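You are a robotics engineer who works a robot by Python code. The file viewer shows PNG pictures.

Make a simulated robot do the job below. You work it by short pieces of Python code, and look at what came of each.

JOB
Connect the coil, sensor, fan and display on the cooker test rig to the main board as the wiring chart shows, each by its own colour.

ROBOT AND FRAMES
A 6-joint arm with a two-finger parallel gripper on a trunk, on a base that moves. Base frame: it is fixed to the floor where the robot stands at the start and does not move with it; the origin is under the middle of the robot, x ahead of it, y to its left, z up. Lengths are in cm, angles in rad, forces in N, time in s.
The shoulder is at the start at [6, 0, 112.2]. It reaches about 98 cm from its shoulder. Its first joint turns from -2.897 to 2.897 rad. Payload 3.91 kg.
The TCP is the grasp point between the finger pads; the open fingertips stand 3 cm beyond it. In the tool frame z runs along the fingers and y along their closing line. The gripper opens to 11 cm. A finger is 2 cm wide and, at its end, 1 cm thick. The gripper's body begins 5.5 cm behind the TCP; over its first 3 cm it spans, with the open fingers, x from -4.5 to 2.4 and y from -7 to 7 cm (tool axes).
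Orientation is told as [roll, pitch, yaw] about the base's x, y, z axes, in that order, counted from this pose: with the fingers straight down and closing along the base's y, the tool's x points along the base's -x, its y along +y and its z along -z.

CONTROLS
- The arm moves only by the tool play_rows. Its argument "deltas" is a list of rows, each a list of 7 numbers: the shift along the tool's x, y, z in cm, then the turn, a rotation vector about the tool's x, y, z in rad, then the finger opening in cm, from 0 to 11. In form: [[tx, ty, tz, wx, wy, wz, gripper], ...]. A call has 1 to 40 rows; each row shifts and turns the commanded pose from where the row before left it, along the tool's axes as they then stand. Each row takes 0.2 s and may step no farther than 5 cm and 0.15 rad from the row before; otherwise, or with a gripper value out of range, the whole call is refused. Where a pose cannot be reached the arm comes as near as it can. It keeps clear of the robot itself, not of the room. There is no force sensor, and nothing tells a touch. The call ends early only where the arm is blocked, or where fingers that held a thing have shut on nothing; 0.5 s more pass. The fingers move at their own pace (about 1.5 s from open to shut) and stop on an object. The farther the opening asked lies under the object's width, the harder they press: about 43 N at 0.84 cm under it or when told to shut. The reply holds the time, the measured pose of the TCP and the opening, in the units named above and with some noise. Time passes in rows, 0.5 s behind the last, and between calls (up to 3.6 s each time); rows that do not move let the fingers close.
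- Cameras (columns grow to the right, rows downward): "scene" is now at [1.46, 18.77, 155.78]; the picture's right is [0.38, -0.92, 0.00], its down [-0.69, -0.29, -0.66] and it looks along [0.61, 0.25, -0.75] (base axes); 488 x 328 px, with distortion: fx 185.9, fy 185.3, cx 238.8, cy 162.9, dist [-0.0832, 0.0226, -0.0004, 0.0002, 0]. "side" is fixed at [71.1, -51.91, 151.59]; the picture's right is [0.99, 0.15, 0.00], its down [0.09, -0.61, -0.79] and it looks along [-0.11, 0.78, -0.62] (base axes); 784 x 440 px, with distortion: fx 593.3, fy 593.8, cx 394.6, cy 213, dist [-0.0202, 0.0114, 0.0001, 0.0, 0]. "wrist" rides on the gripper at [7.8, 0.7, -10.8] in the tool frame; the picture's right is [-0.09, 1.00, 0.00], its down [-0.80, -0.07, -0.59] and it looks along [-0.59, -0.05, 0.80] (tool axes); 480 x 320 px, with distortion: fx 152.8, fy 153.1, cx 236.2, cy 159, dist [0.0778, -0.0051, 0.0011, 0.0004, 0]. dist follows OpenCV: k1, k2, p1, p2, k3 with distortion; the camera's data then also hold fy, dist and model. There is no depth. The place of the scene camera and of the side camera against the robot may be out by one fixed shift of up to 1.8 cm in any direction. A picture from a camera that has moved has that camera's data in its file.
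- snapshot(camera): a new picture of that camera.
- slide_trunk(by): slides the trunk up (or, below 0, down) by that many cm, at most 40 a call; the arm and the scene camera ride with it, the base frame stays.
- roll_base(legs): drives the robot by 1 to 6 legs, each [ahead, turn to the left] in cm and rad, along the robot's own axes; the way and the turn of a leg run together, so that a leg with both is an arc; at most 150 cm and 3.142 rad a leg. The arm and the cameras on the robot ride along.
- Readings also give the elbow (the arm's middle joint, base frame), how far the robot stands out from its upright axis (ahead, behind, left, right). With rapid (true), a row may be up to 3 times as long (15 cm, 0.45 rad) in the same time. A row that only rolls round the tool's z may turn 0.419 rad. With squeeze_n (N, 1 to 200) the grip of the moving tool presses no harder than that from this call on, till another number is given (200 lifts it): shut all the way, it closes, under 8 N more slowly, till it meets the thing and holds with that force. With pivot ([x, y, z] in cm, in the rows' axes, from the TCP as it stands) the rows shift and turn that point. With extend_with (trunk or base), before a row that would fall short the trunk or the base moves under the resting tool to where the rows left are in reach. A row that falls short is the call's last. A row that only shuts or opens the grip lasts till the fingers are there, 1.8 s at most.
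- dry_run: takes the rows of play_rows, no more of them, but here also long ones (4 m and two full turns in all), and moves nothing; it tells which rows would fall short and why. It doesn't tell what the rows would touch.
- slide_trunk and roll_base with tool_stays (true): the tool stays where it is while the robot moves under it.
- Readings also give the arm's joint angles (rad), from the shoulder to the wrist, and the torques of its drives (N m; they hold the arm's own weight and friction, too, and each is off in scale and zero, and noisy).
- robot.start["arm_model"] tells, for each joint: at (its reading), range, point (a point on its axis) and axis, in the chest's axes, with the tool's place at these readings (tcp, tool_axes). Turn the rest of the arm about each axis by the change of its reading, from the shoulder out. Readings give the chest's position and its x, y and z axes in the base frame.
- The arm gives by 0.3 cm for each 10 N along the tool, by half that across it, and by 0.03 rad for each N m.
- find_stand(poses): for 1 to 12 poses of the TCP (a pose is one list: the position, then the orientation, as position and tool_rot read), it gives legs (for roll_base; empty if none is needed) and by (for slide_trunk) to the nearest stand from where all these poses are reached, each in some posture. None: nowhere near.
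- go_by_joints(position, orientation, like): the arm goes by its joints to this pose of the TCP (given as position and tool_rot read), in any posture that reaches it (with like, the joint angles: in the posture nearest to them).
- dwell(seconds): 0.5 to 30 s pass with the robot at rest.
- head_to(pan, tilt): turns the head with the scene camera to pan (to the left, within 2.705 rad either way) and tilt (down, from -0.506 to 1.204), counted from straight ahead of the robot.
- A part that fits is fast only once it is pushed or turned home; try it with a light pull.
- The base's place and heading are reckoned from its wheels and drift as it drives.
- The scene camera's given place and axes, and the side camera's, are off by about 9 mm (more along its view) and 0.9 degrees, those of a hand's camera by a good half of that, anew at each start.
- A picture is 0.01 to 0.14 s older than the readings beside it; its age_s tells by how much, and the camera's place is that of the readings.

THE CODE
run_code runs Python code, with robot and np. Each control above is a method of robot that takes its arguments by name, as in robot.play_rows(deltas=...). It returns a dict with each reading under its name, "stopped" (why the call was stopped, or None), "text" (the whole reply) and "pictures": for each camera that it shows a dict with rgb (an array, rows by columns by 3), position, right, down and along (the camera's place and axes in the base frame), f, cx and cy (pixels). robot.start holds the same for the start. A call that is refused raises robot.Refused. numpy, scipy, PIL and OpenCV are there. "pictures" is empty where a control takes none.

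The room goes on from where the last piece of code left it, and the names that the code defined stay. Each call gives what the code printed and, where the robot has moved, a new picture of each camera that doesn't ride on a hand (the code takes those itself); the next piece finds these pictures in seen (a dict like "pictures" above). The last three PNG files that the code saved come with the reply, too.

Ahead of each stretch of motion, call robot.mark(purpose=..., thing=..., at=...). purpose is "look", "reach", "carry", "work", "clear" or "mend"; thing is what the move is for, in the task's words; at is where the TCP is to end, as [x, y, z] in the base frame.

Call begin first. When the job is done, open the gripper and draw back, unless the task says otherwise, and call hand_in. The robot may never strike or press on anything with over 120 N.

Request:
begin()

```text
The code runs in /workdir/runs/start0.
time: 0.0
position: [38.76, -14.02, 116.13]
tool_rot: [0.002, 0.0, 0.0]
opening: 11.02
joint angles: [0.403, -0.044, 0.0, 2.15, 0.0, 1.035, -0.403]
joint torques: [-0.6, -7.52, -0.42, -6.39, -0.01, 0.01, 0.05]
elbow: [7.81, -0.46, 152.39]
trunk travel left (down, up): [-54.7, 6.3]
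robot x, y, heading: [0.19, 0.22, -0.002]
stands out: [44.4, 26.0, 27.1, 26.3]
chest position: [-0.03, 0.01, 112.17]
chest axes: [[1.0, 0.0, 0.0], [0.0, 1.0, 0.0], [0.0, 0.0, 1.0]]
head pan, tilt: [0.393, 0.848]
at 0 s; pictures: scene, side
```

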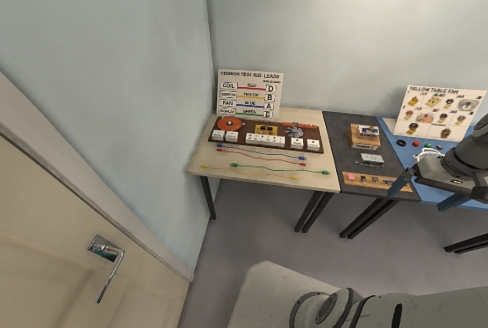

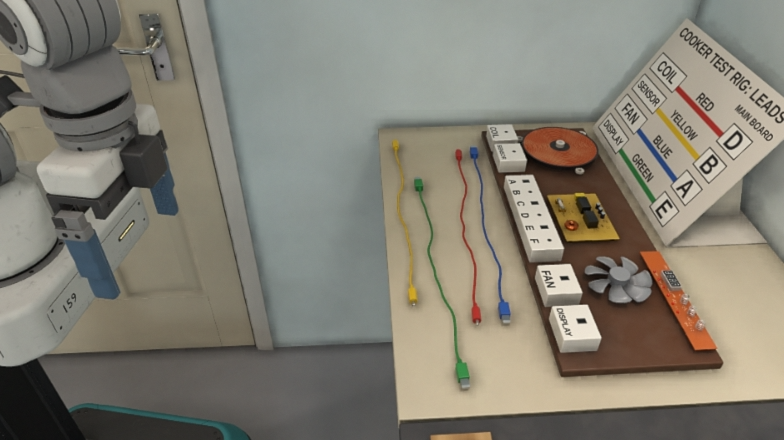

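```python
import cv2, json
from PIL import Image
print(robot.start.keys())
for k,v in robot.start.items():
    if k not in ('pictures',): print(k, v)
for k,p in robot.start['pictures'].items():
    print(k, {a:b for a,b in p.items() if a!='rgb'})
def save(img,name,crop=None,s=3):
    a=img
    if crop: a=img[crop[1]:crop[3],crop[0]:crop[2]]
    a=cv2.resize(a,None,fx=s,fy=s,interpolation=cv2.INTER_CUBIC)
    Image.fromarray(a).save(name)
P0=robot.start['pictures']
save(P0['side']['rgb'],'a.png',(370,100,740,420),4)
save(P0['scene']['rgb'],'b.png',(180,60,350,200),8)
w=robot.snapshot(camera='wrist')
print(w['text'])
save(w['pictures']['wrist']['rgb'],'c.png',None,2)
print({a:b for a,b in w['pictures']['wrist'].items() if a!='rgb'})
```

```text
dict_keys(['stopped', 'text', 'time', 'position', 'tool_rot', 'opening', 'joint angles', 'joint torques', 'elbow', 'trunk travel left (down, up)', 'robot x, y, heading', 'stands out', 'chest position', 'chest axes', 'head pan, tilt', 'pictures', 'arm_model'])
stopped None
text time: 0.0
position: [38.76, -14.02, 116.13]
tool_rot: [0.002, 0.0, 0.0]
opening: 11.02
joint angles: [0.403, -0.044, 0.0, 2.15, 0.0, 1.035, -0.403]
joint torques: [-0.6, -7.52, -0.42, -6.39, -0.01, 0.01, 0.05]
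elbow: [7.81, -0.46, 152.39]
trunk travel left (down, up): [-54.7, 6.3]
robot x, y, heading: [0.19, 0.22, -0.002]
stands out: [44.4, 26.0, 27.1, 26.3]
chest position: [-0.03, 0.01, 112.17]
chest axes: [[1.0, 0.0, 0.0], [0.0, 1.0, 0.0], [0.0, 0.0, 1.0]]
head pan, tilt: [0.393, 0.848]
time 0.0
position [38.76, -14.02, 116.13]
tool_rot [0.002, 0.0, 0.0]
opening 11.02
joint angles [0.403, -0.044, 0.0, 2.15, 0.0, 1.035, -0.403]
joint torques [-0.6, -7.52, -0.42, -6.39, -0.01, 0.01, 0.05]
elbow [7.81, -0.46, 152.39]
trunk travel left (down, up) [-54.7, 6.3]
robot x, y, heading [0.19, 0.22, -0.002]
stands out [44.4, 26.0, 27.1, 26.3]
chest position [-0.03, 0.01, 112.17]
chest axes [[1.0, 0.0, 0.0], [0.0, 1.0, 0.0], [0.0, 0.0, 1.0]]
head pan, tilt [0.393, 0.848]
arm_model {'at': [0.40335, -0.04276, 0.0, 2.15007, -0.00017, 1.03428, -0.40317], 'range': [[-2.86234, 2.86234], [-1.46608, 2.05949], [0.0, 0.0], [0.03491, 2.56563], [-2.86234, 2.86234], [-2.00713, 2.00713], [-3.00197, 3.00197]], 'point': [[6.0, 0.0, -15.98], [6.0, 0.0, 0.02], [5.52, 0.2, 12.0], [7.89, -0.81, 40.14], [19.03, -5.56, 37.34], [38.92, -14.05, 24.48], [38.92, -14.05, 17.48]], 'axis': [[0.0, 0.0, -1.0], [0.3925, 0.9198, 0.0], [0.0, 0.0, 0.0], [0.3925, 0.9198, 0.0], [0.7906, -0.3373, -0.511], [0.3924, 0.9198, -0.0001], [0.0001, -0.0001, -1.0]], 'slides': [False, False, False, False, False, False, False], 'tcp': [38.92, -14.05, 3.98], 'tool_axes': [[-1.0, 0.0, -0.0001], [0.0, 1.0, -0.0001], [0.0001, -0.0001, -1.0]]}
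scene {'position': array([  1.46,  18.77, 155.78]), 'right': array([ 0.383 , -0.9237,  0.    ]), 'down': array([-0.6933, -0.2875, -0.6609]), 'along': array([ 0.6105,  0.2531, -0.7505]), 'f': 185.9, 'cx': 238.8, 'cy': 162.9, 'fy': 185.3, 'dist': array([-0.0832,  0.0226, -0.0004,  0.0002,  0.    ]), 'model': 'radial', 'age_s': 0.039}
wrist {'position': array([ 31.15, -13.3 , 126.85]), 'right': array([0.0881, 0.9961, 0.001 ]), 'down': array([ 0.8013, -0.0715,  0.594 ]), 'along': array([ 0.5918, -0.0514, -0.8044]), 'f': 152.8, 'cx': 236.2, 'cy': 159.0, 'fy': 153.1, 'dist': array([ 0.0778, -0.0051,  0.0011,  0.0004,  0.    ]), 'model': 'radial', 'age_s': 0.051}
side {'position': array([ 71.1 , -51.91, 151.59]), 'right': array([0.9894, 0.1453, 0.    ]), 'down': array([ 0.0899, -0.6117, -0.786 ]), 'along': array([-0.1142,  0.7776, -0.6182]), 'f': 593.3, 'cx': 394.6, 'cy': 213.0, 'fy': 593.8, 'dist': array([-0.0202,  0.0114,  0.0001,  0.    ,  0.    ]), 'model': 'radial', 'age_s': 0.118}
taken
{'position': array([ 31.15, -13.3 , 126.85]), 'right': array([0.0881, 0.9961, 0.001 ]), 'down': array([ 0.8013, -0.0715,  0.594 ]), 'along': array([ 0.5918, -0.0514, -0.8044]), 'f': 152.8, 'cx': 236.2, 'cy': 159.0, 'fy': 153.1, 'dist': array([ 0.0778, -0.0051,  0.0011,  0.0004,  0.    ]), 'model': 'radial', 'age_s': 0.051}
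at 0 s; pictures: a.png, b.png, c.png
```

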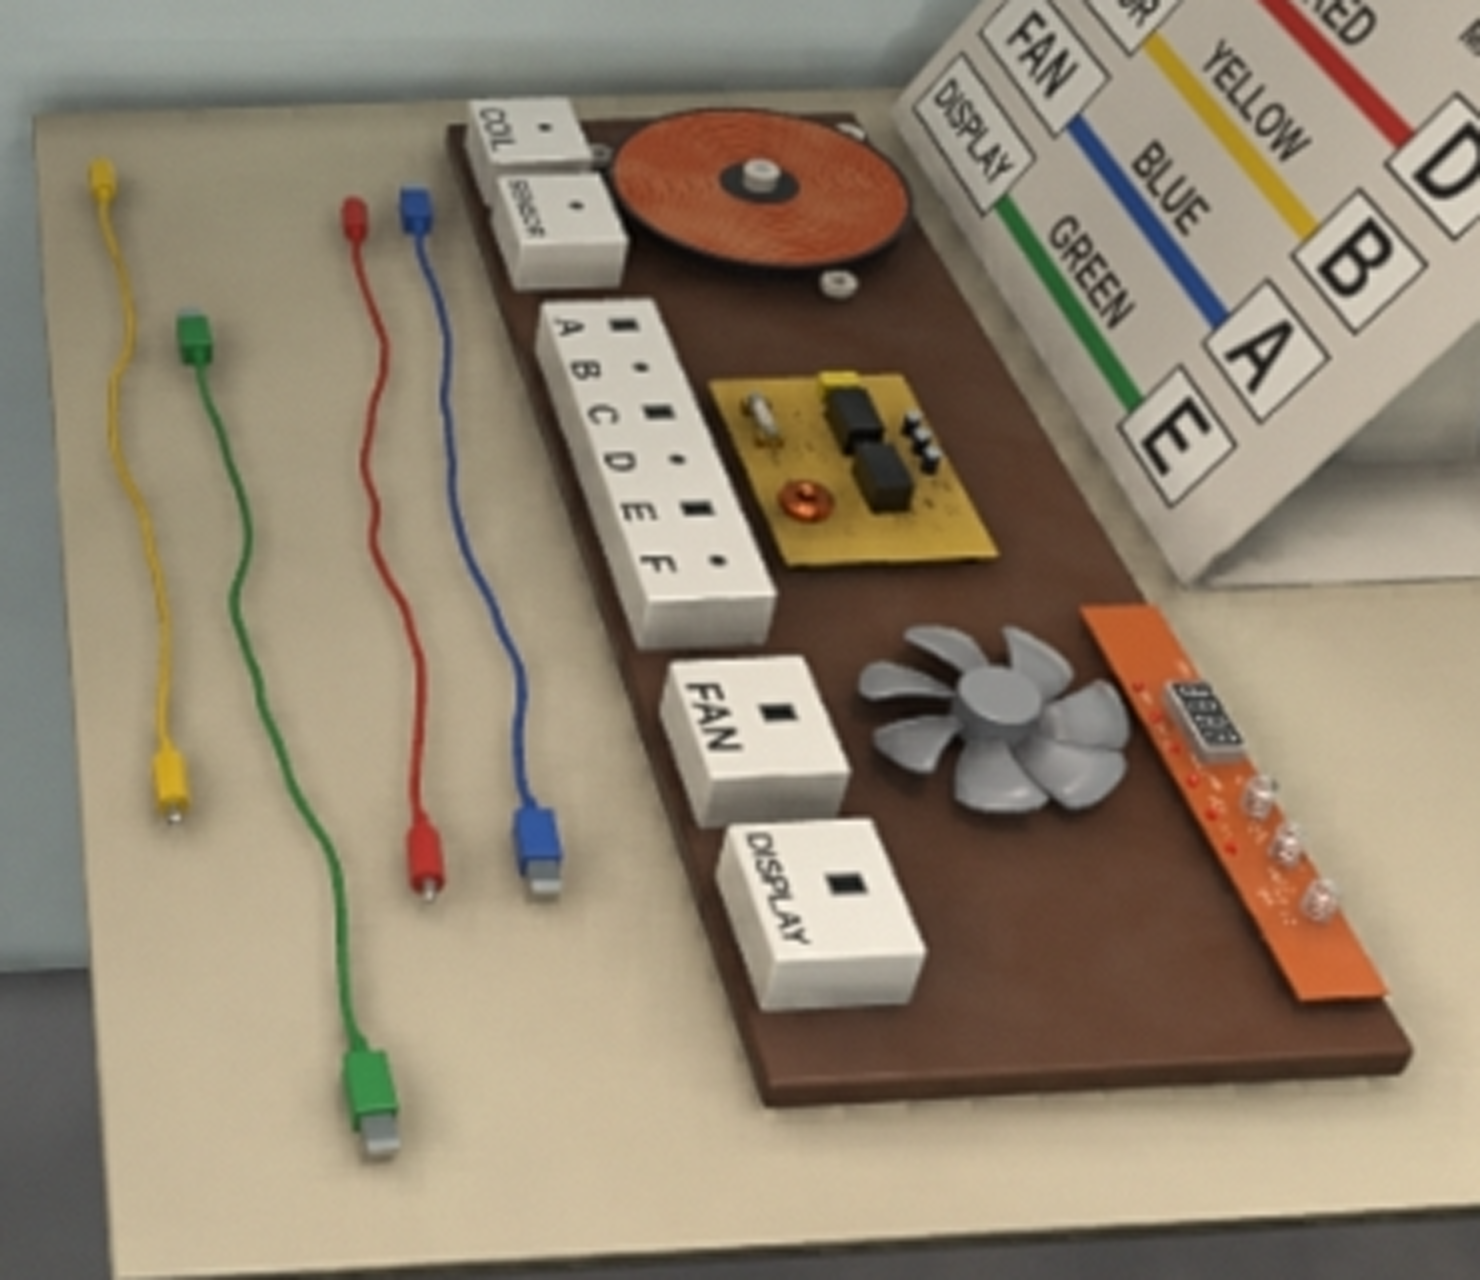

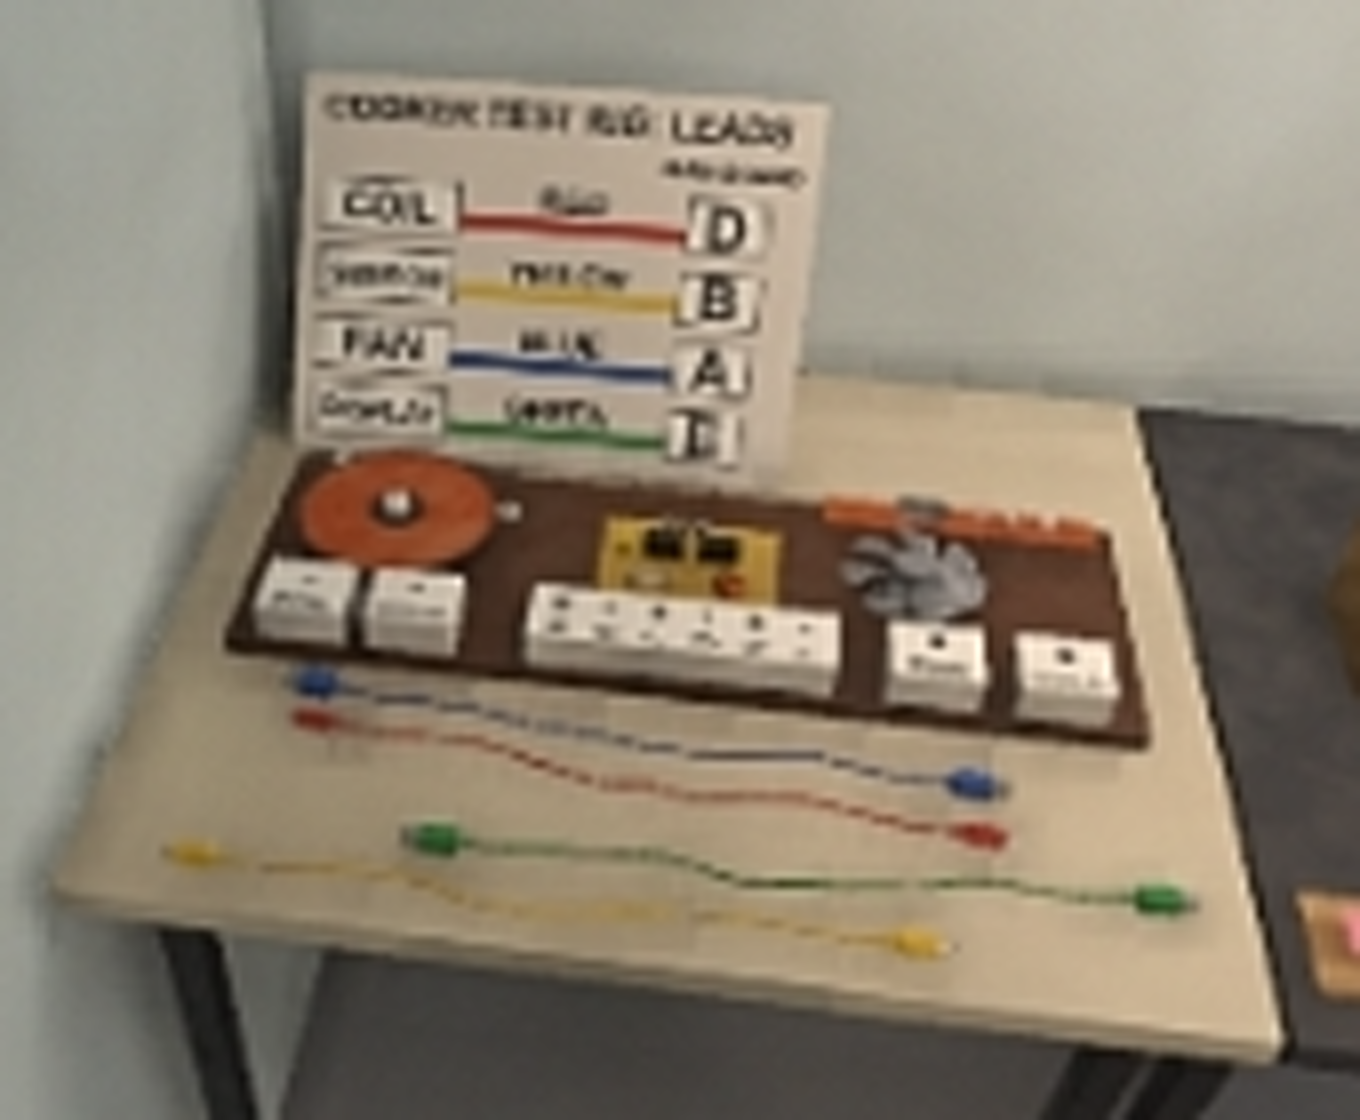

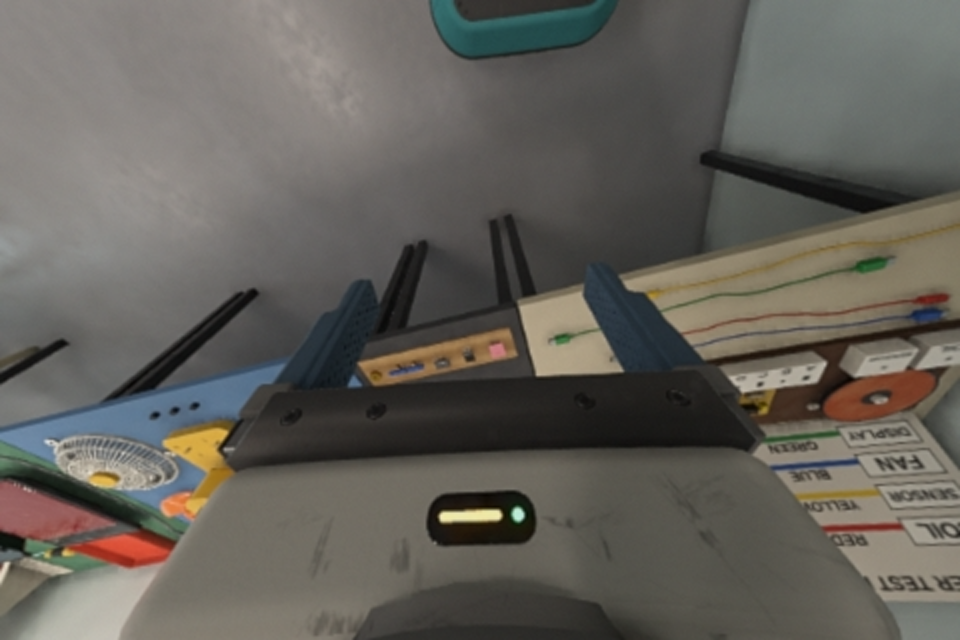

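```python
from scipy.spatial.transform import Rotation as Rot
from scipy.optimize import least_squares
np.set_printoptions(precision=3,suppress=True,linewidth=150)
def Kof(p): return np.array([[p['f'],0,p['cx']],[0,p['fy'],p['cy']],[0,0,1.]])
def Rof(p): return np.array([p['right'],p['down'],p['along']]).T
def ray(p,uv):
    n=cv2.undistortPointsIter(np.array([[uv]],float),Kof(p),np.array(p['dist'],float),None,None,(cv2.TERM_CRITERIA_COUNT|cv2.TERM_CRITERIA_EPS,100,1e-9))[0,0]
    d=Rof(p)@np.array([n[0],n[1],1.]); return np.array(p['position'],float),d/np.linalg.norm(d)
def proj(p,X):
    X=np.atleast_2d(np.array(X,float)); c=(X-p['position'])@Rof(p)
    x=c[:,0]/c[:,2]; y=c[:,1]/c[:,2]; k1,k2,p1,p2,k3=p['dist']; r2=x*x+y*y
    g=1+k1*r2+k2*r2**2+k3*r2**3
    xd=x*g+2*p1*x*y+p2*(r2+2*x*x); yd=y*g+p1*(r2+2*y*y)+2*p2*x*y
    return np.squeeze(np.c_[p['f']*xd+p['cx'],p['fy']*yd+p['cy']])
def onz(p,uv,z):
    o,d=ray(p,uv); return o+d*(z-o[2])/d[2]
def tri(obs):
    A=np.zeros((3,3));b=np.zeros(3);rs=[]
    for p,uv in obs:
        o,d=ray(p,uv);M=np.eye(3)-np.outer(d,d);A+=M;b+=M@o;rs.append((o,M))
    X=np.linalg.solve(A,b); return X,[round(float(np.linalg.norm(M@(X-o))),2) for o,M in rs]
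def un(uv,crop,s): return ((uv[0]+.5)/s-.5+crop[0],(uv[1]+.5)/s-.5+crop[1])
pts={'coil':((545,127),(310,580)),'sensor':((576,205),(417,588)),'A':((623,324),(561,603)),'B':((640,367),(609,608)),'C':((658,412),(657,613)),'D':((677,459),(706,618)),'E':((697,509),(755,623)),'F':((717,561),(804,628)),'fan':((778,712),(937,641)),'disp':((846,883),(1066,655)),
'yL':((102,178),(195,853)),'yR':((171,780),(918,942)),'gL':((194,336),(435,840)),'gR':((371,1083),(1162,900)),'rL':((354,217),(315,719)),'rR':((425,855),(982,835)),'bL':((415,209),(317,683)),'bR':((538,840),(972,784)),
'tabL':((35,115),(50,882)),'tabR':((113,1277),(1281,1045)),'rigFR':((768,1080),(1148,735))}
for k,(a,b) in pts.items():
    X,e=tri([(P0['side'],un(a,(370,100),4)),(P0['scene'],un(b,(180,60),8))]); print(k,X,e)
ims=[robot.snapshot(camera='side')['pictures']['side']['rgb'].astype(float) for i in range(8)]
side0=np.mean(ims,0).astype(np.uint8)
save(side0,'a.png',(395,270,535,400),9)
save(side0,'b.png',(500,165,620,360),7)
save(side0,'c.png',(380,115,540,210),9)
```

```text
coil [78.57  64.31  84.321] [0.59, 0.59]
sensor [80.214 56.126 84.66 ] [0.44, 0.44]
A [82.405 45.454 84.801] [0.33, 0.33]
B [83.128 41.957 84.846] [0.3, 0.3]
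C [83.86  38.491 84.882] [0.26, 0.26]
D [84.581 34.978 84.963] [0.23, 0.23]
E [85.315 31.487 85.016] [0.19, 0.19]
F [86.002 28.01  85.1  ] [0.14, 0.14]
fan [87.854 18.719 85.448] [0.07, 0.07]
disp [89.629  9.814 85.691] [0.0, 0.0]
yL [54.118 61.015 80.683] [0.81, 0.81]
yR [63.883 14.66  81.781] [0.47, 0.47]
gL [61.068 46.489 80.843] [0.68, 0.68]
gR [72.733  0.587 82.359] [0.43, 0.43]
rL [68.506 59.187 80.692] [0.67, 0.67]
rR [74.323 12.331 81.719] [0.29, 0.29]
bL [71.859 60.673 80.688] [0.56, 0.56]
bR [78.722 13.766 81.746] [0.26, 0.26]
tabL [48.881 69.398 79.524] [0.78, 0.78]
tabR [64.74  -7.669 81.372] [0.39, 0.39]
rigFR [86.867  2.835 82.815] [0.06, 0.06]
at 0 s; pictures: a.png, b.png, c.png
```

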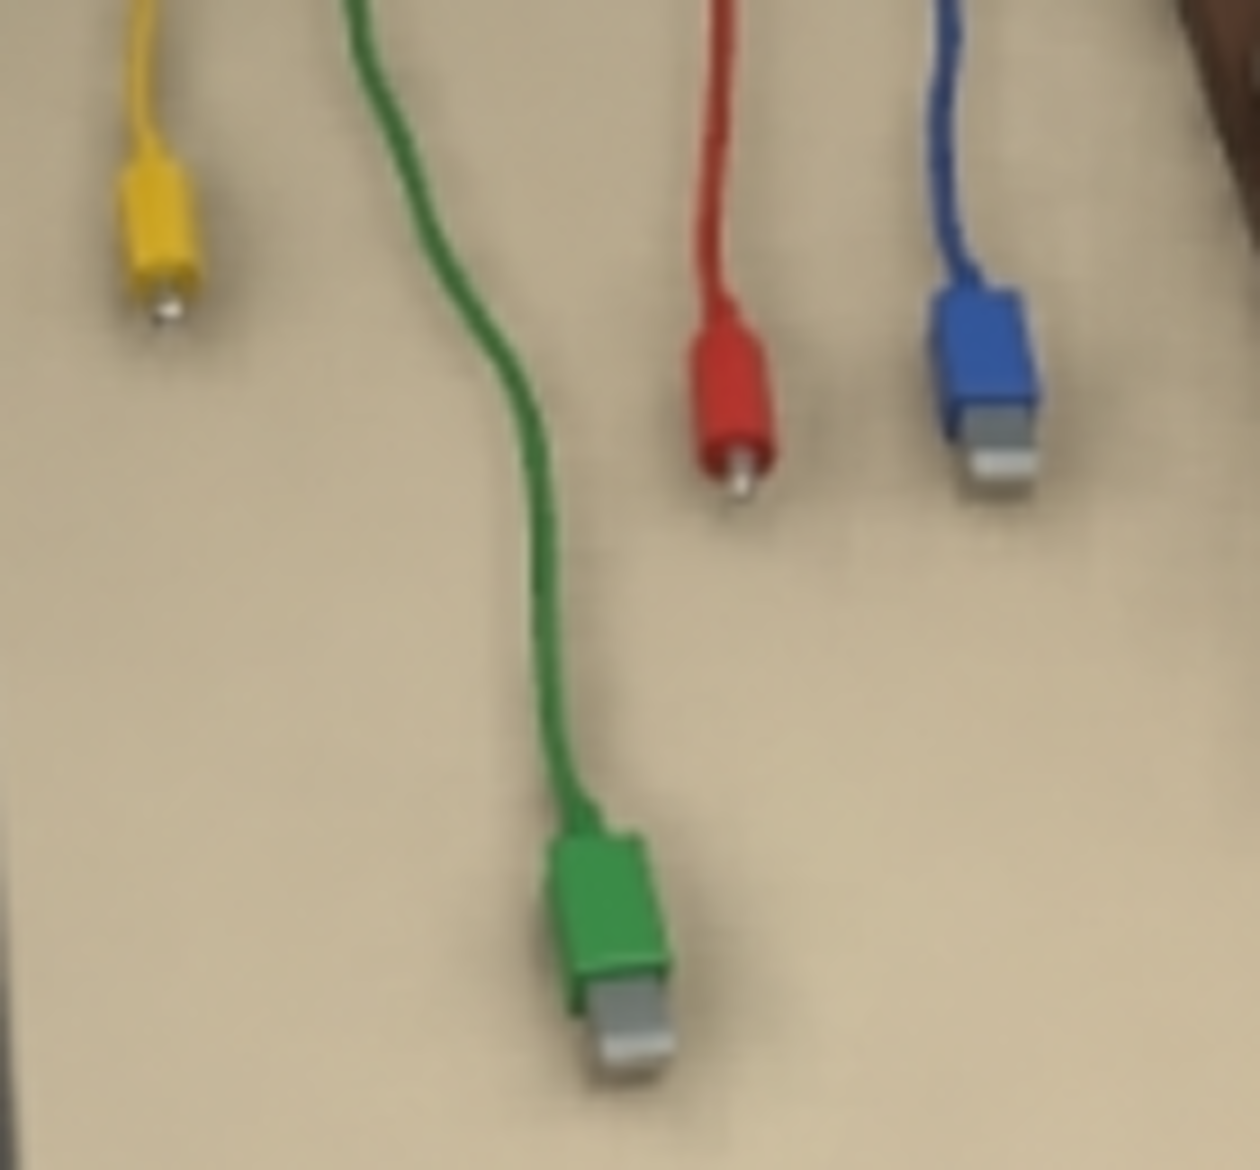

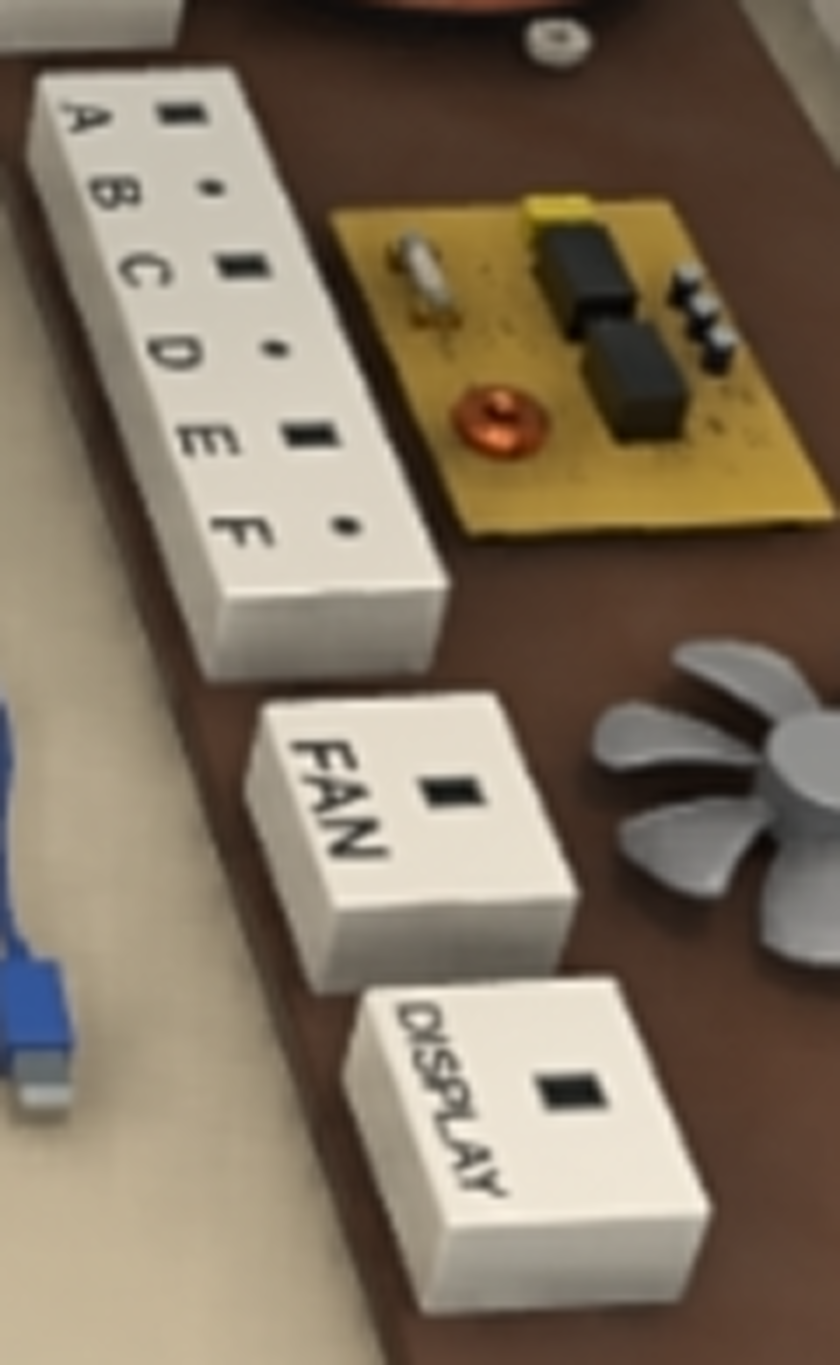

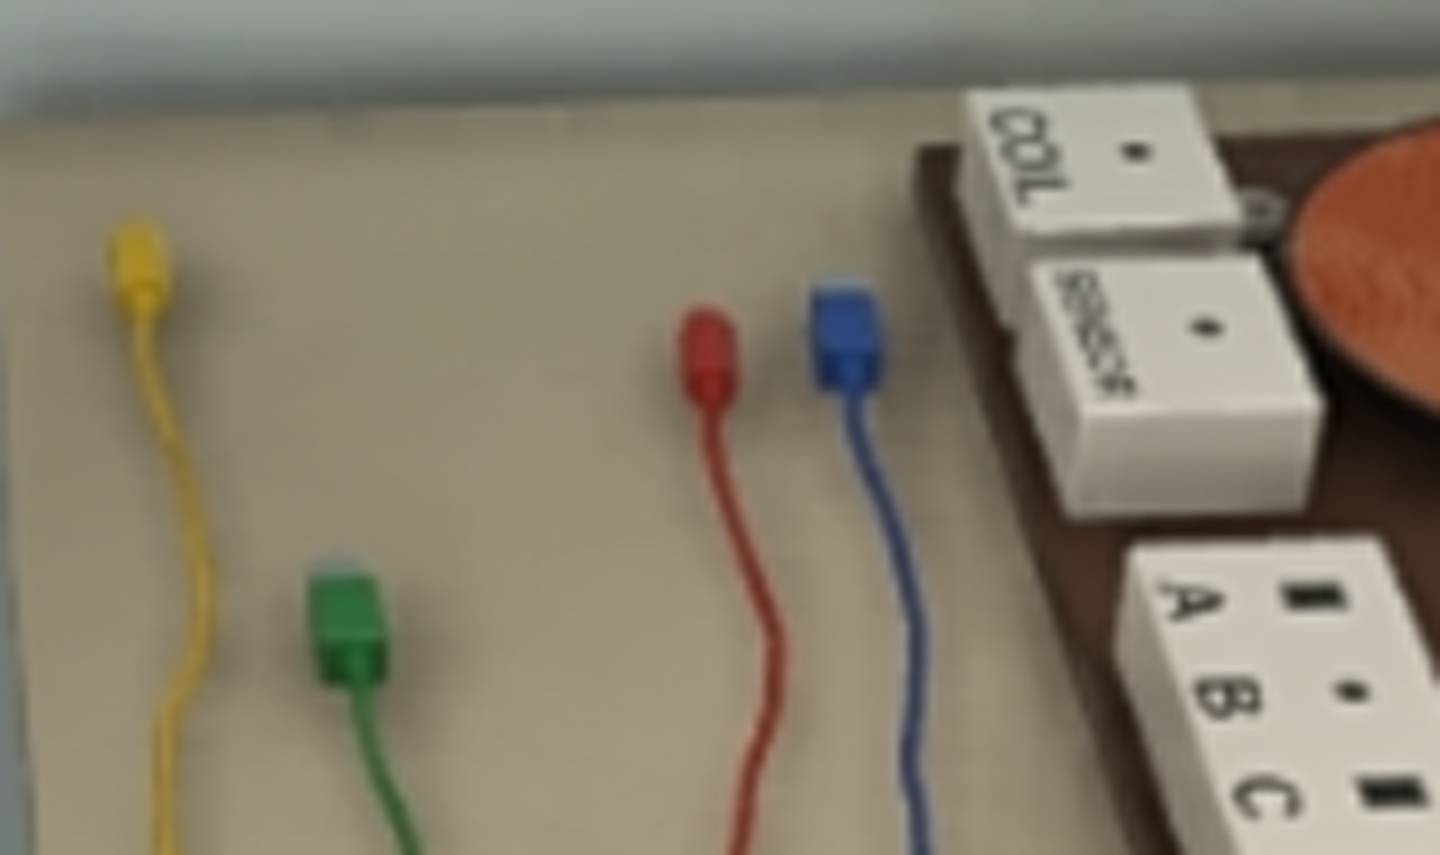

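```python
def snap(cam,n=6):
    rs=[robot.snapshot(camera=cam) for i in range(n)]
    ps=[r['pictures'][cam] for r in rs]
    p=dict(ps[-1]); p['img']=np.mean([q['rgb'].astype(np.float32) for q in ps],0); p['rgb']=np.clip(p['img']+.5,0,255).astype(np.uint8)
    p['allpos']=np.array([q['position'] for q in ps]); p['sd']=np.std([q['rgb'].astype(np.float32) for q in ps],0).mean()
    return p
W0=snap('wrist'); C0=snap('scene'); S0=snap('side')
print(W0['allpos'],W0['sd'],C0['sd'],S0['sd'])
print(robot.snapshot(camera='wrist').keys())
save(S0['rgb'],'a.png',(0,0,260,330),4)
save(C0['rgb'],'b.png',(360,90,488,240),8)
save(C0['rgb'],'c.png',None,3)
for uv in [(192,282),(205,235),(221,182)]:
    X=onz(C0,uv,0); print('wall floor',X, .98*X[0]+.2*X[1], -.2*X[0]+.98*X[1])
for uv in [(213,219),(297,231),(305,232),(342,237)]:
    X=onz(C0,uv,0); print('leg',X, .98*X[0]+.2*X[1], -.2*X[0]+.98*X[1])
for a,b in [((688,18),(218.5,69)),((669,246),(277,121))]:
    X,e=tri([(S0,a),(C0,b)]);print(X,e,.98*X[0]+.2*X[1], -.2*X[0]+.98*X[1])
```

```text
[[ 31.15 -13.3  126.85]
 [ 31.15 -13.3  126.85]
 [ 31.15 -13.3  126.85]
 [ 31.15 -13.3  126.85]
 [ 31.15 -13.3  126.85]
 [ 31.15 -13.3  126.85]] 4.006421 0.680425 0.6853204
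dict_keys(['stopped', 'text', 'taken', 'pictures'])
wall floor [ 7.626 58.337  0.   ] 19.140373548850242 55.644764981815996
wall floor [42.374 66.513  0.   ] 54.829227543600396 56.707658493844136
wall floor [97.005 78.136  0.   ] 110.69231490767963 57.1721871422303
leg [57.868 66.959  0.   ] 70.10198293683901 54.0462918156189
leg [75.266 -4.542  0.   ] 72.85208197308016 -19.504759951802654
leg [ 76.916 -11.163   0.   ] 73.1451092038803 -26.32294246236639
leg [ 84.033 -41.764   0.   ] 73.9998874095048 -57.73568936848453
[114.906  80.62  106.106] [0.31, 0.31] 128.73207926559567 56.02610380269374
[108.523  34.962  80.337] [0.3, 0.3] 113.34480405124705 12.557802497881177
at 0 s; pictures: a.png, b.png, c.png
```

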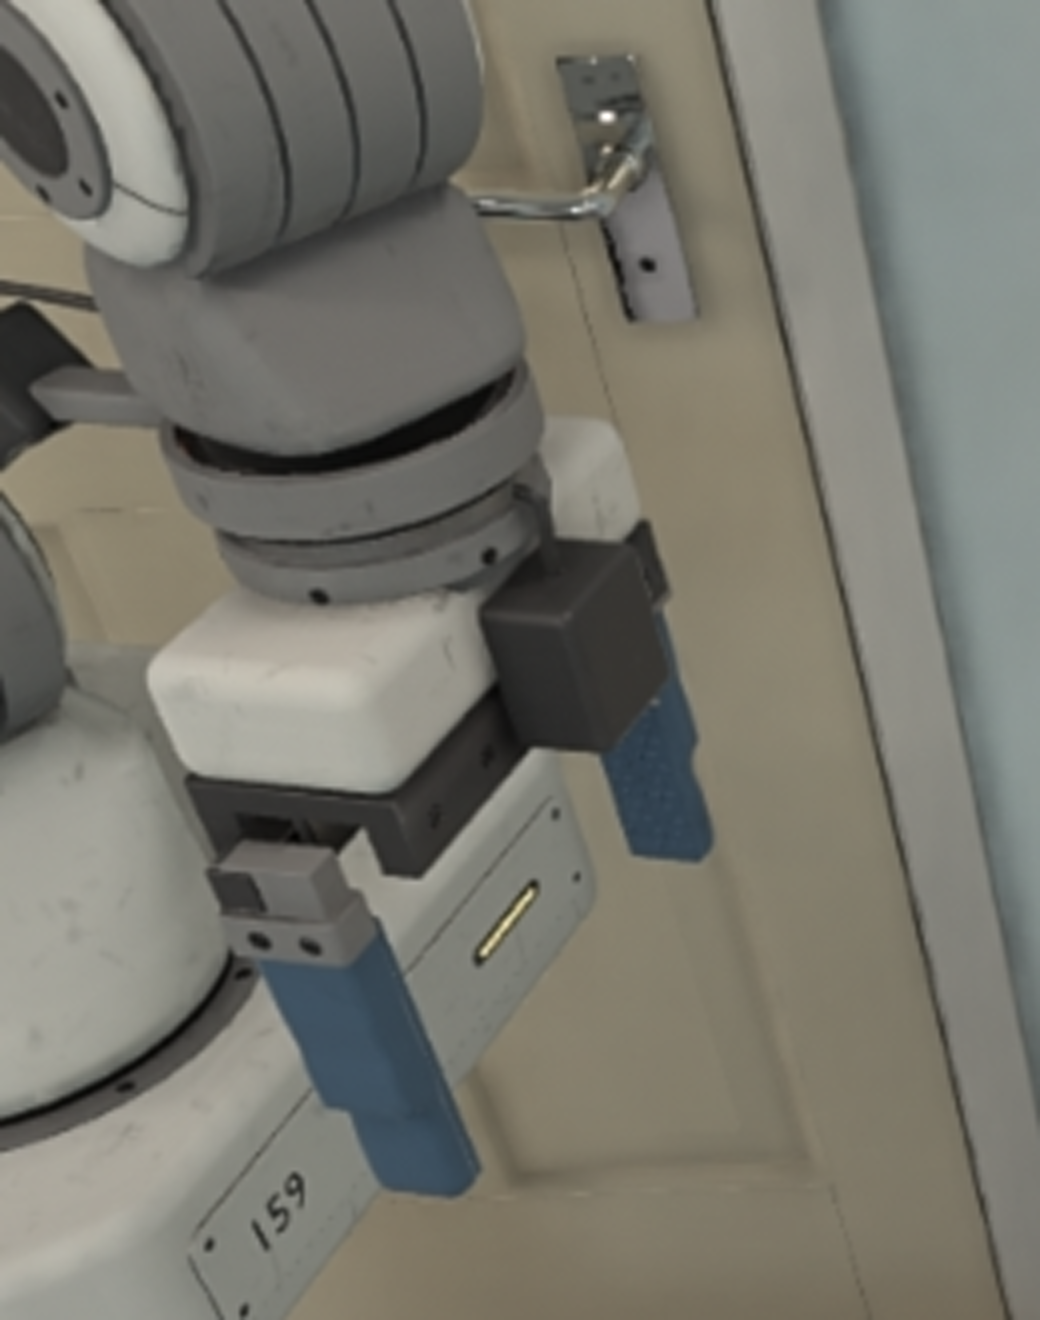

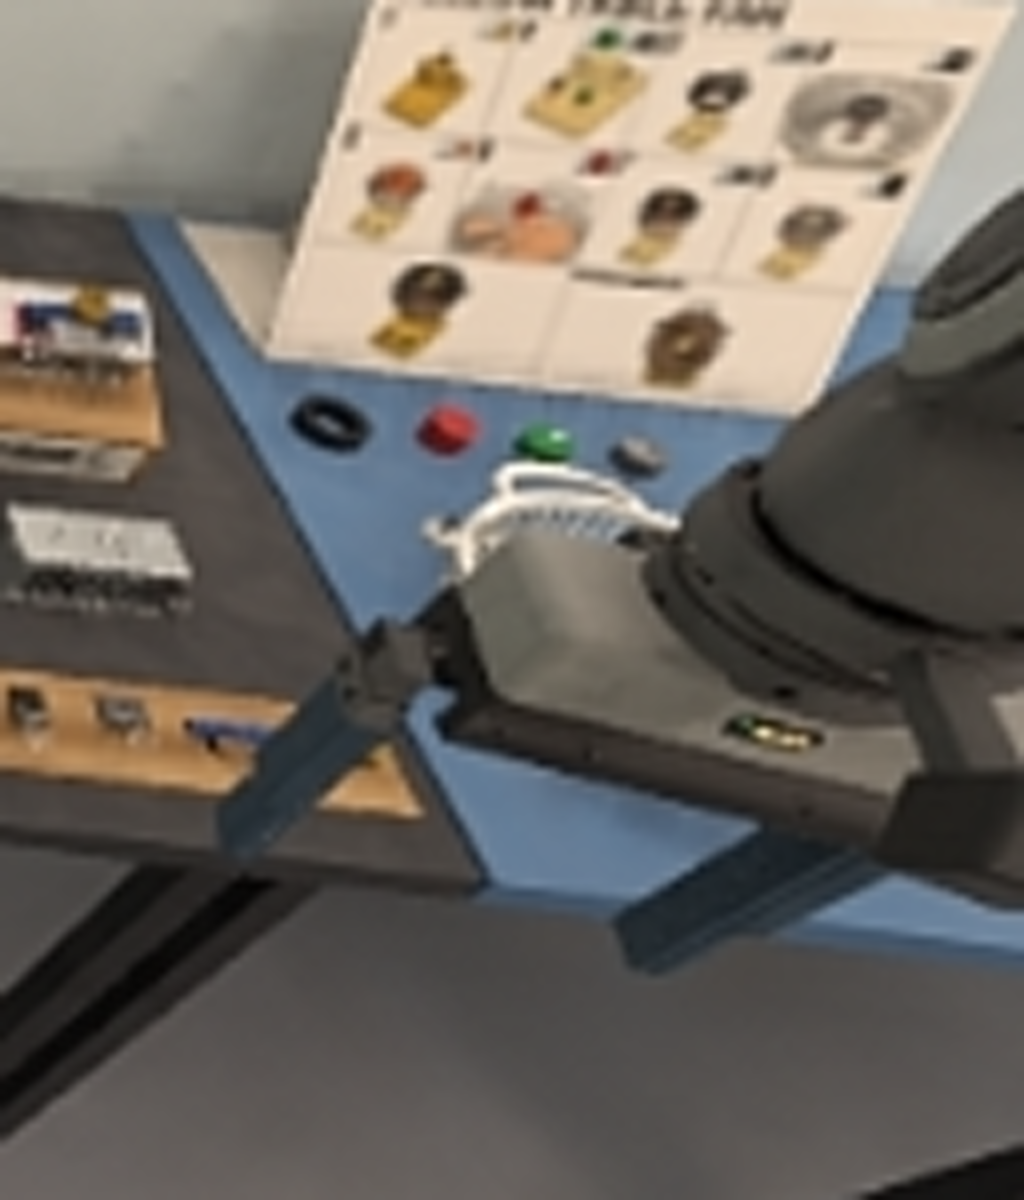

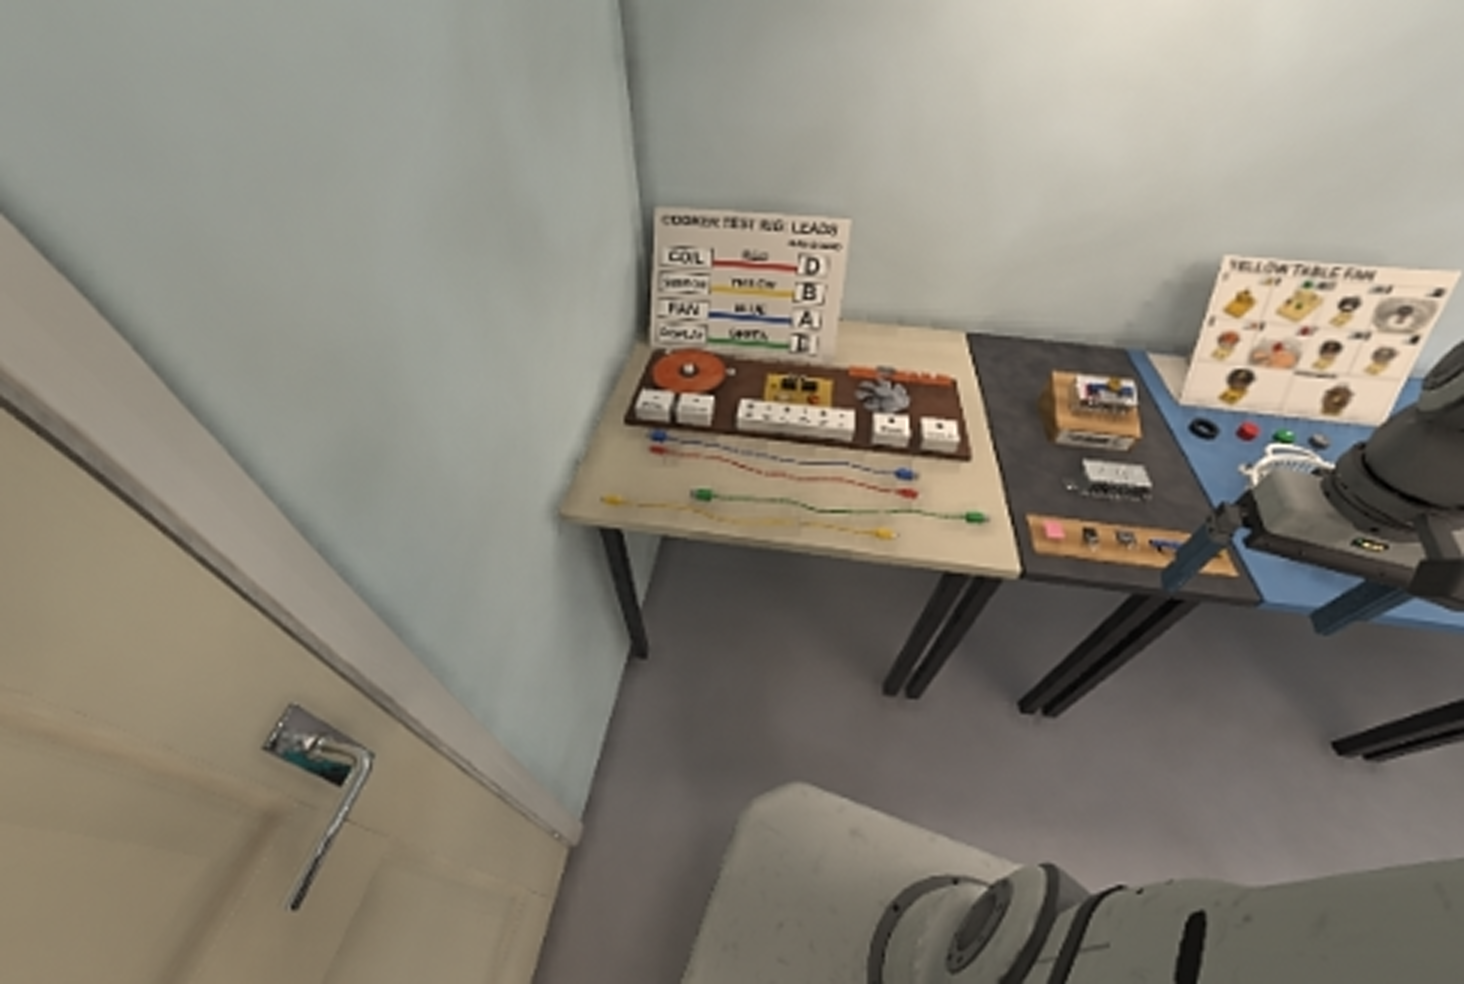

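```python
AM=robot.start['arm_model']; q0=np.array(AM['at']); AP=np.array(AM['point']); AX=np.array(AM['axis']); RG=np.array(AM['range'])
def fk(q,allp=False):
    R=np.eye(3);t=np.zeros(3);pp=[]
    for i in range(7):
        pp.append(R@AP[i]+t)
        if i==2: continue
        Ri=Rot.from_rotvec(AX[i]/np.linalg.norm(AX[i])*(q[i]-q0[i])).as_matrix()
        t=t+R@(AP[i]-Ri@AP[i]); R=R@Ri
    p=R@np.array(AM['tcp'])+t; Rt=R@np.array(AM['tool_axes']).T
    return (p,Rt,pp) if allp else (p,Rt)
J=[0,1,3,4,5,6]
def ik(p,R,qi):
    def f(x):
        q=np.zeros(7);q[J]=x;a,b=fk(q)
        return np.r_[(a-p)/20,Rot.from_matrix(R.T@b).as_rotvec()]
    s=least_squares(f,np.array(qi)[J],method='lm'); q=np.zeros(7);q[J]=s.x
    return q,np.linalg.norm(s.fun)
def Rz(a): return Rot.from_euler('z',a).as_matrix()
PSI=0.2
def T(u,v,z): return Rz(PSI)@np.array([u,v,z],float)
def toT(X): return np.array(X)@Rz(PSI)
def ori(a,t):
    a=np.radians(a)+PSI;t=np.radians(t);h=np.array([np.cos(a),np.sin(a),0]);Z=np.array([0,0,1.])
    x=h*np.cos(t)+Z*np.sin(t);z=h*np.sin(t)-Z*np.cos(t)
    return np.array([x,np.cross(z,x),z]).T
RT0=np.diag([-1.,1,-1])
def rd2R(rpy): return Rot.from_euler('xyz',rpy).as_matrix()@RT0
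def R2rd(R): return Rot.from_matrix(R@RT0.T).as_euler('xyz')
poses={'bL':(82.6,45,81,90,42),'A':(89.8,28,86.5,90,-48),'rL':(79,44,81,90,50),'coil':(89.8,47.3,86.5,180,-40),'coil2':(89.8,47.3,86.5,170,-40),'rR':(75,-3,81,270,50),'D':(89.8,17.4,86.5,230,-40),'D2':(89.8,17.4,86.5,320,-40),'yL':(65,49,81,90,50),'sens':(89.8,39,86.5,140,-40),'yR':(65,2,81,270,50),'B':(89.8,24.5,86.5,230,-40),'B2':(89.8,24.5,86.5,320,-40),'fan':(89.8,.8,86.5,270,-40),'E':(89.8,13.8,86.5,90,-40),'gR':(71,-14,81,270,50),'disp':(89.8,-8.3,86.5,270,-40)}
def test(su,sv,hd,cz):
    print('stand',su,sv,hd,cz)
    B=T(su,sv,cz)
    for k,(u,v,z,a,t) in poses.items():
        q=q0.copy();mn=9
        for s in np.linspace(0,1,7):
            R=ori(180+(a-180)*min(1,2*s),t*max(0,2*s-1));p=T(u,v,z)-2.5*R[:,2]
            q,e=ik(Rz(hd).T@(p-B),Rz(hd).T@R,q);mn=min(mn,abs(q[5]))
        pp=fk(q,True)[2]
        print(k.ljust(6),q.round(2),round(e,3),'minflex',round(mn,2),'OUT' if ((q<RG[:,0]-1e-6)|(q>RG[:,1]+1e-6)).any() else '', 'wrist',toT(Rz(hd)@pp[5]+B).round(0))
test(24,8,0.5,100)
test(24,8,0.5,112)
```

```text
stand 24 8 0.5 100
bL     [-0.06  0.79  0.    1.7   1.18  0.75  0.98] 0.0 minflex 0.67  wrist [83. 30. 98.]
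A      [-0.23  1.02  0.    1.09 -0.7   1.55  2.31] 0.0 minflex 0.98  wrist [ 90.  45. 102.]
rL     [-0.03  0.77  0.    1.86  1.43  0.82  0.69] 0.0 minflex 0.64  wrist [79. 26. 96.]
coil   [-0.39  0.73  0.    1.61 -1.11  0.48  1.62] 0.0 minflex 0.48  wrist [ 75.  47. 104.]
coil2  [-0.42  0.77  0.    1.53 -1.03  0.63  1.7 ] 0.0 minflex 0.63  wrist [ 75.  50. 104.]
rR     [ 0.19  0.68  0.    2.08 -1.18  0.97 -0.47] 0.0 minflex 0.57  wrist [75. 15. 96.]
D      [ 0.37  0.59  0.    1.9   1.26  0.58 -2.02] 0.0 minflex 0.56  wrist [ 80.   6. 104.]
D2     [ 0.33  1.04  0.    0.98  0.41  1.69 -2.54] 0.0 minflex 0.94  wrist [101.   8. 104.]
yL     [-0.25  0.63  0.    2.21  1.86  0.75  0.38] 0.0 minflex 0.43  wrist [65. 31. 96.]
sens   [-0.37  0.81  0.    1.46 -0.9   0.94  1.95] 0.0 minflex 0.9  wrist [ 78.  49. 104.]
yR     [ 0.03  0.59  0.    2.35 -1.15  0.94 -0.25] 0.0 minflex 0.42  wrist [65. 20. 96.]
B      [ 0.23  0.59  0.    1.9   1.34  0.5  -1.98] 0.0 minflex 0.5  wrist [ 80.  13. 104.]
B2     [ 0.23  1.05  0.    0.97  0.47  1.66 -2.46] 0.0 minflex 0.96  wrist [101.  15. 104.]
fan    [ 0.68  0.86  0.    1.36  0.67  1.3  -2.26] 0.0 minflex 0.94  wrist [ 90. -14. 104.]
E      [-0.    0.82  0.    1.43 -0.71  1.23  2.24] 0.0 minflex 0.93  wrist [ 90.  29. 104.]
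gR     [ 0.45  0.64  0.    2.19 -1.46  0.87 -0.41] 0.0 minflex 0.49  wrist [71.  4. 96.]
disp   [ 0.8   0.96  0.    1.16  0.61  1.44 -2.28] 0.0 minflex 0.98  wrist [ 90. -23. 104.]
stand 24 8 0.5 112
bL     [-0.06  1.03  0.    1.64  1.37  0.69  0.73] 0.0 minflex 0.55  wrist [83. 30. 98.]
A      [-0.23  1.21  0.    1.05 -0.7   1.43  2.41] 0.0 minflex 0.78  wrist [ 90.  45. 102.]
rL     [-0.03  1.03  0.    1.78  1.6   0.81  0.45] 0.0 minflex 0.46  wrist [79. 26. 96.]
coil   [-0.39  0.95  0.    1.59 -1.5   0.42  2.06] 0.0 minflex 0.42  wrist [ 75.  47. 104.]
coil2  [-0.42  0.98  0.    1.52 -1.29  0.55  2.01] 0.0 minflex 0.55  wrist [ 75.  50. 104.]
rR     [ 0.19  0.97  0.    1.99 -1.32  0.91 -0.23] 0.0 minflex 0.34  wrist [75. 15. 96.]
D      [ 0.37  0.83  0.    1.89  1.62  0.55 -2.45] 0.0 minflex 0.41  wrist [ 80.   6. 104.]
D2     [ 0.33  1.22  0.    0.96  0.41  1.55 -2.6 ] 0.0 minflex 0.73  wrist [101.   8. 104.]
yL     [-0.25  0.95  0.    2.12  2.06  0.83  0.09] 0.0 minflex 0.26  wrist [65. 31. 96.]
sens   [-0.37  1.01  0.    1.45 -1.02  0.83  2.14] 0.0 minflex 0.75  wrist [ 78.  49. 104.]
yR     [ 0.03  0.93  0.    2.25 -1.33  0.86  0.05] 0.0 minflex 0.11  wrist [65. 20. 96.]
B      [ 0.23  0.83  0.    1.89  1.76  0.49 -2.46] 0.0 minflex 0.36  wrist [ 80.  13. 104.]
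B2     [ 0.23  1.23  0.    0.94  0.47  1.52 -2.53] 0.0 minflex 0.76  wrist [101.  15. 104.]
fan    [ 0.68  1.05  0.    1.34  0.71  1.16 -2.38] 0.0 minflex 0.73  wrist [ 90. -14. 104.]
E      [-0.    1.02  0.    1.42 -0.76  1.1   2.37] 0.0 minflex 0.72  wrist [ 90.  29. 104.]
gR     [ 0.45  0.95  0.    2.11 -1.64  0.86 -0.12] 0.0 minflex 0.31  wrist [71.  4. 96.]
disp   [ 0.8   1.14  0.    1.14  0.62  1.3  -2.38] 0.0 minflex 0.78  wrist [ 90. -23. 104.]
at 0 s; pictures: none, as the robot has not moved
```

```python
W0=snap('wrist',16)
test(26.5,2.7,0.6,100)
LOG=[]
def show(r):
    LOG.append(r)
    print({k:r.get(k) for k in ['stopped','time','position','tool_rot','opening','joint angles','joint torques','robot x, y, heading','chest position']})
robot.mark(purpose='reach',thing='leads on the table',at=[65.4,18.2,104])
r=robot.roll_base(legs=[[27,0.6]]);show(r)
W1=snap('wrist',16); S1=snap('side',3); C1=snap('scene',3); r1=r
r=robot.slide_trunk(by=-12);show(r)
robot.mark(purpose='look',thing='cooker test rig',at=r['position'])
r=robot.head_to(pan=-0.42,tilt=0.8);show(r); r2=r
print(r['text'])
W2=snap('wrist',16); S2=snap('side',3); C2=snap('scene',3)
save(W1['rgb'],'a.png',None,3);save(W2['rgb'],'b.png',None,3)
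```

```text
stand 26.5 2.7 0.6 100
bL     [-0.05  0.79  0.    1.71  1.23  0.69  1.  ] 0.0 minflex 0.63  wrist [83. 30. 98.]
A      [-0.21  1.04  0.    1.06 -0.66  1.6   2.35] 0.0 minflex 0.97  wrist [ 90.  45. 102.]
rL     [-0.03  0.76  0.    1.87  1.52  0.77  0.68] 0.0 minflex 0.59  wrist [79. 26. 96.]
coil   [-0.38  0.76  0.    1.55 -1.05  0.55  1.63] 0.0 minflex 0.55  wrist [ 75.  47. 104.]
coil2  [-0.4   0.81  0.    1.46 -0.98  0.7   1.7 ] 0.0 minflex 0.7  wrist [ 75.  50. 104.]
rR     [ 0.18  0.66  0.    2.12 -1.1   0.99 -0.42] 0.0 minflex 0.54  wrist [75. 15. 96.]
D      [ 0.38  0.55  0.    1.99  1.38  0.51 -2.07] 0.0 minflex 0.5  wrist [ 80.   6. 104.]
D2     [ 0.36  0.98  0.    1.12  0.45  1.6  -2.52] 0.0 minflex 0.91  wrist [101.   8. 104.]
yL     [-0.27  0.64  0.    2.18  1.97  0.71  0.39] 0.0 minflex 0.41  wrist [65. 31. 96.]
sens   [-0.35  0.84  0.    1.4  -0.86  1.01  1.97] 0.0 minflex 0.96  wrist [ 78.  49. 104.]
yR     [-0.02  0.58  0.    2.36 -1.02  0.96 -0.22] 0.0 minflex 0.38  wrist [65. 20. 96.]
B      [ 0.23  0.56  0.    1.96  1.45  0.43 -2.02] 0.0 minflex 0.43  wrist [ 80.  13. 104.]
B2     [ 0.26  0.99  0.    1.08  0.5   1.58 -2.43] 0.0 minflex 0.95  wrist [101.  15. 104.]
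fan    [ 0.72  0.78  0.    1.52  0.71  1.2  -2.28] 0.0 minflex 0.89  wrist [ 90. -14. 104.]
E      [ 0.01  0.81  0.    1.46 -0.67  1.26  2.3 ] 0.0 minflex 0.9  wrist [ 90.  29. 104.]
gR     [ 0.44  0.61  0.    2.28 -1.4   0.89 -0.33] 0.0 minflex 0.46  wrist [71.  4. 96.]
disp   [ 0.85  0.85  0.    1.37  0.64  1.33 -2.31] 0.0 minflex 0.91  wrist [ 90. -23. 104.]
{'stopped': None, 'time': 2.9, 'position': [67.28, 14.48, 116.06], 'tool_rot': [0.001, -0.002, 0.549], 'opening': 11.02, 'joint angles': [0.403, -0.042, 0.0, 2.15, 0.0, 1.033, -0.403], 'joint torques': [-0.5, -7.47, -0.85, -6.35, -0.08, 0.0, 0.03], 'robot x, y, heading': [26.67, 5.93, 0.547], 'chest position': [26.88, 6.18, 112.11]}
{'stopped': None, 'time': 4.9, 'position': [67.34, 14.58, 104.15], 'tool_rot': [-0.003, -0.001, 0.548], 'opening': 11.02, 'joint angles': [0.403, -0.042, 0.0, 2.15, 0.0, 1.033, -0.403], 'joint torques': [-0.43, -7.24, -0.58, -6.32, -0.04, -0.09, 0.03], 'robot x, y, heading': [26.67, 5.93, 0.545], 'chest position': [26.78, 6.18, 100.19]}
{'stopped': None, 'time': 6.4, 'position': [67.33, 14.58, 104.13], 'tool_rot': [-0.003, -0.001, 0.548], 'opening': 11.02, 'joint angles': [0.403, -0.042, 0.0, 2.15, 0.0, 1.033, -0.403], 'joint torques': [-0.52, -7.22, -0.83, -6.4, -0.02, -0.01, 0.03], 'robot x, y, heading': [26.67, 5.93, 0.545], 'chest position': [26.77, 6.17, 100.18]}
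time: 6.4
position: [67.33, 14.58, 104.13]
tool_rot: [-0.003, -0.001, 0.548]
opening: 11.02
joint angles: [0.403, -0.042, 0.0, 2.15, 0.0, 1.033, -0.403]
joint torques: [-0.52, -7.22, -0.83, -6.4, -0.02, -0.01, 0.03]
elbow: [33.71, 9.45, 140.53]
trunk travel left (down, up): [-42.7, 18.3]
robot x, y, heading: [26.67, 5.93, 0.545]
stands out: [44.4, 26.0, 26.3, 26.3]
chest position: [26.77, 6.17, 100.18]
chest axes: [[0.8532, 0.5215, 0.0], [-0.5215, 0.8532, 0.0], [0.0, 0.0, 1.0]]
head pan, tilt: [-0.421, 0.801]
at 6 s; pictures: scene, side, a.png, b.png
```

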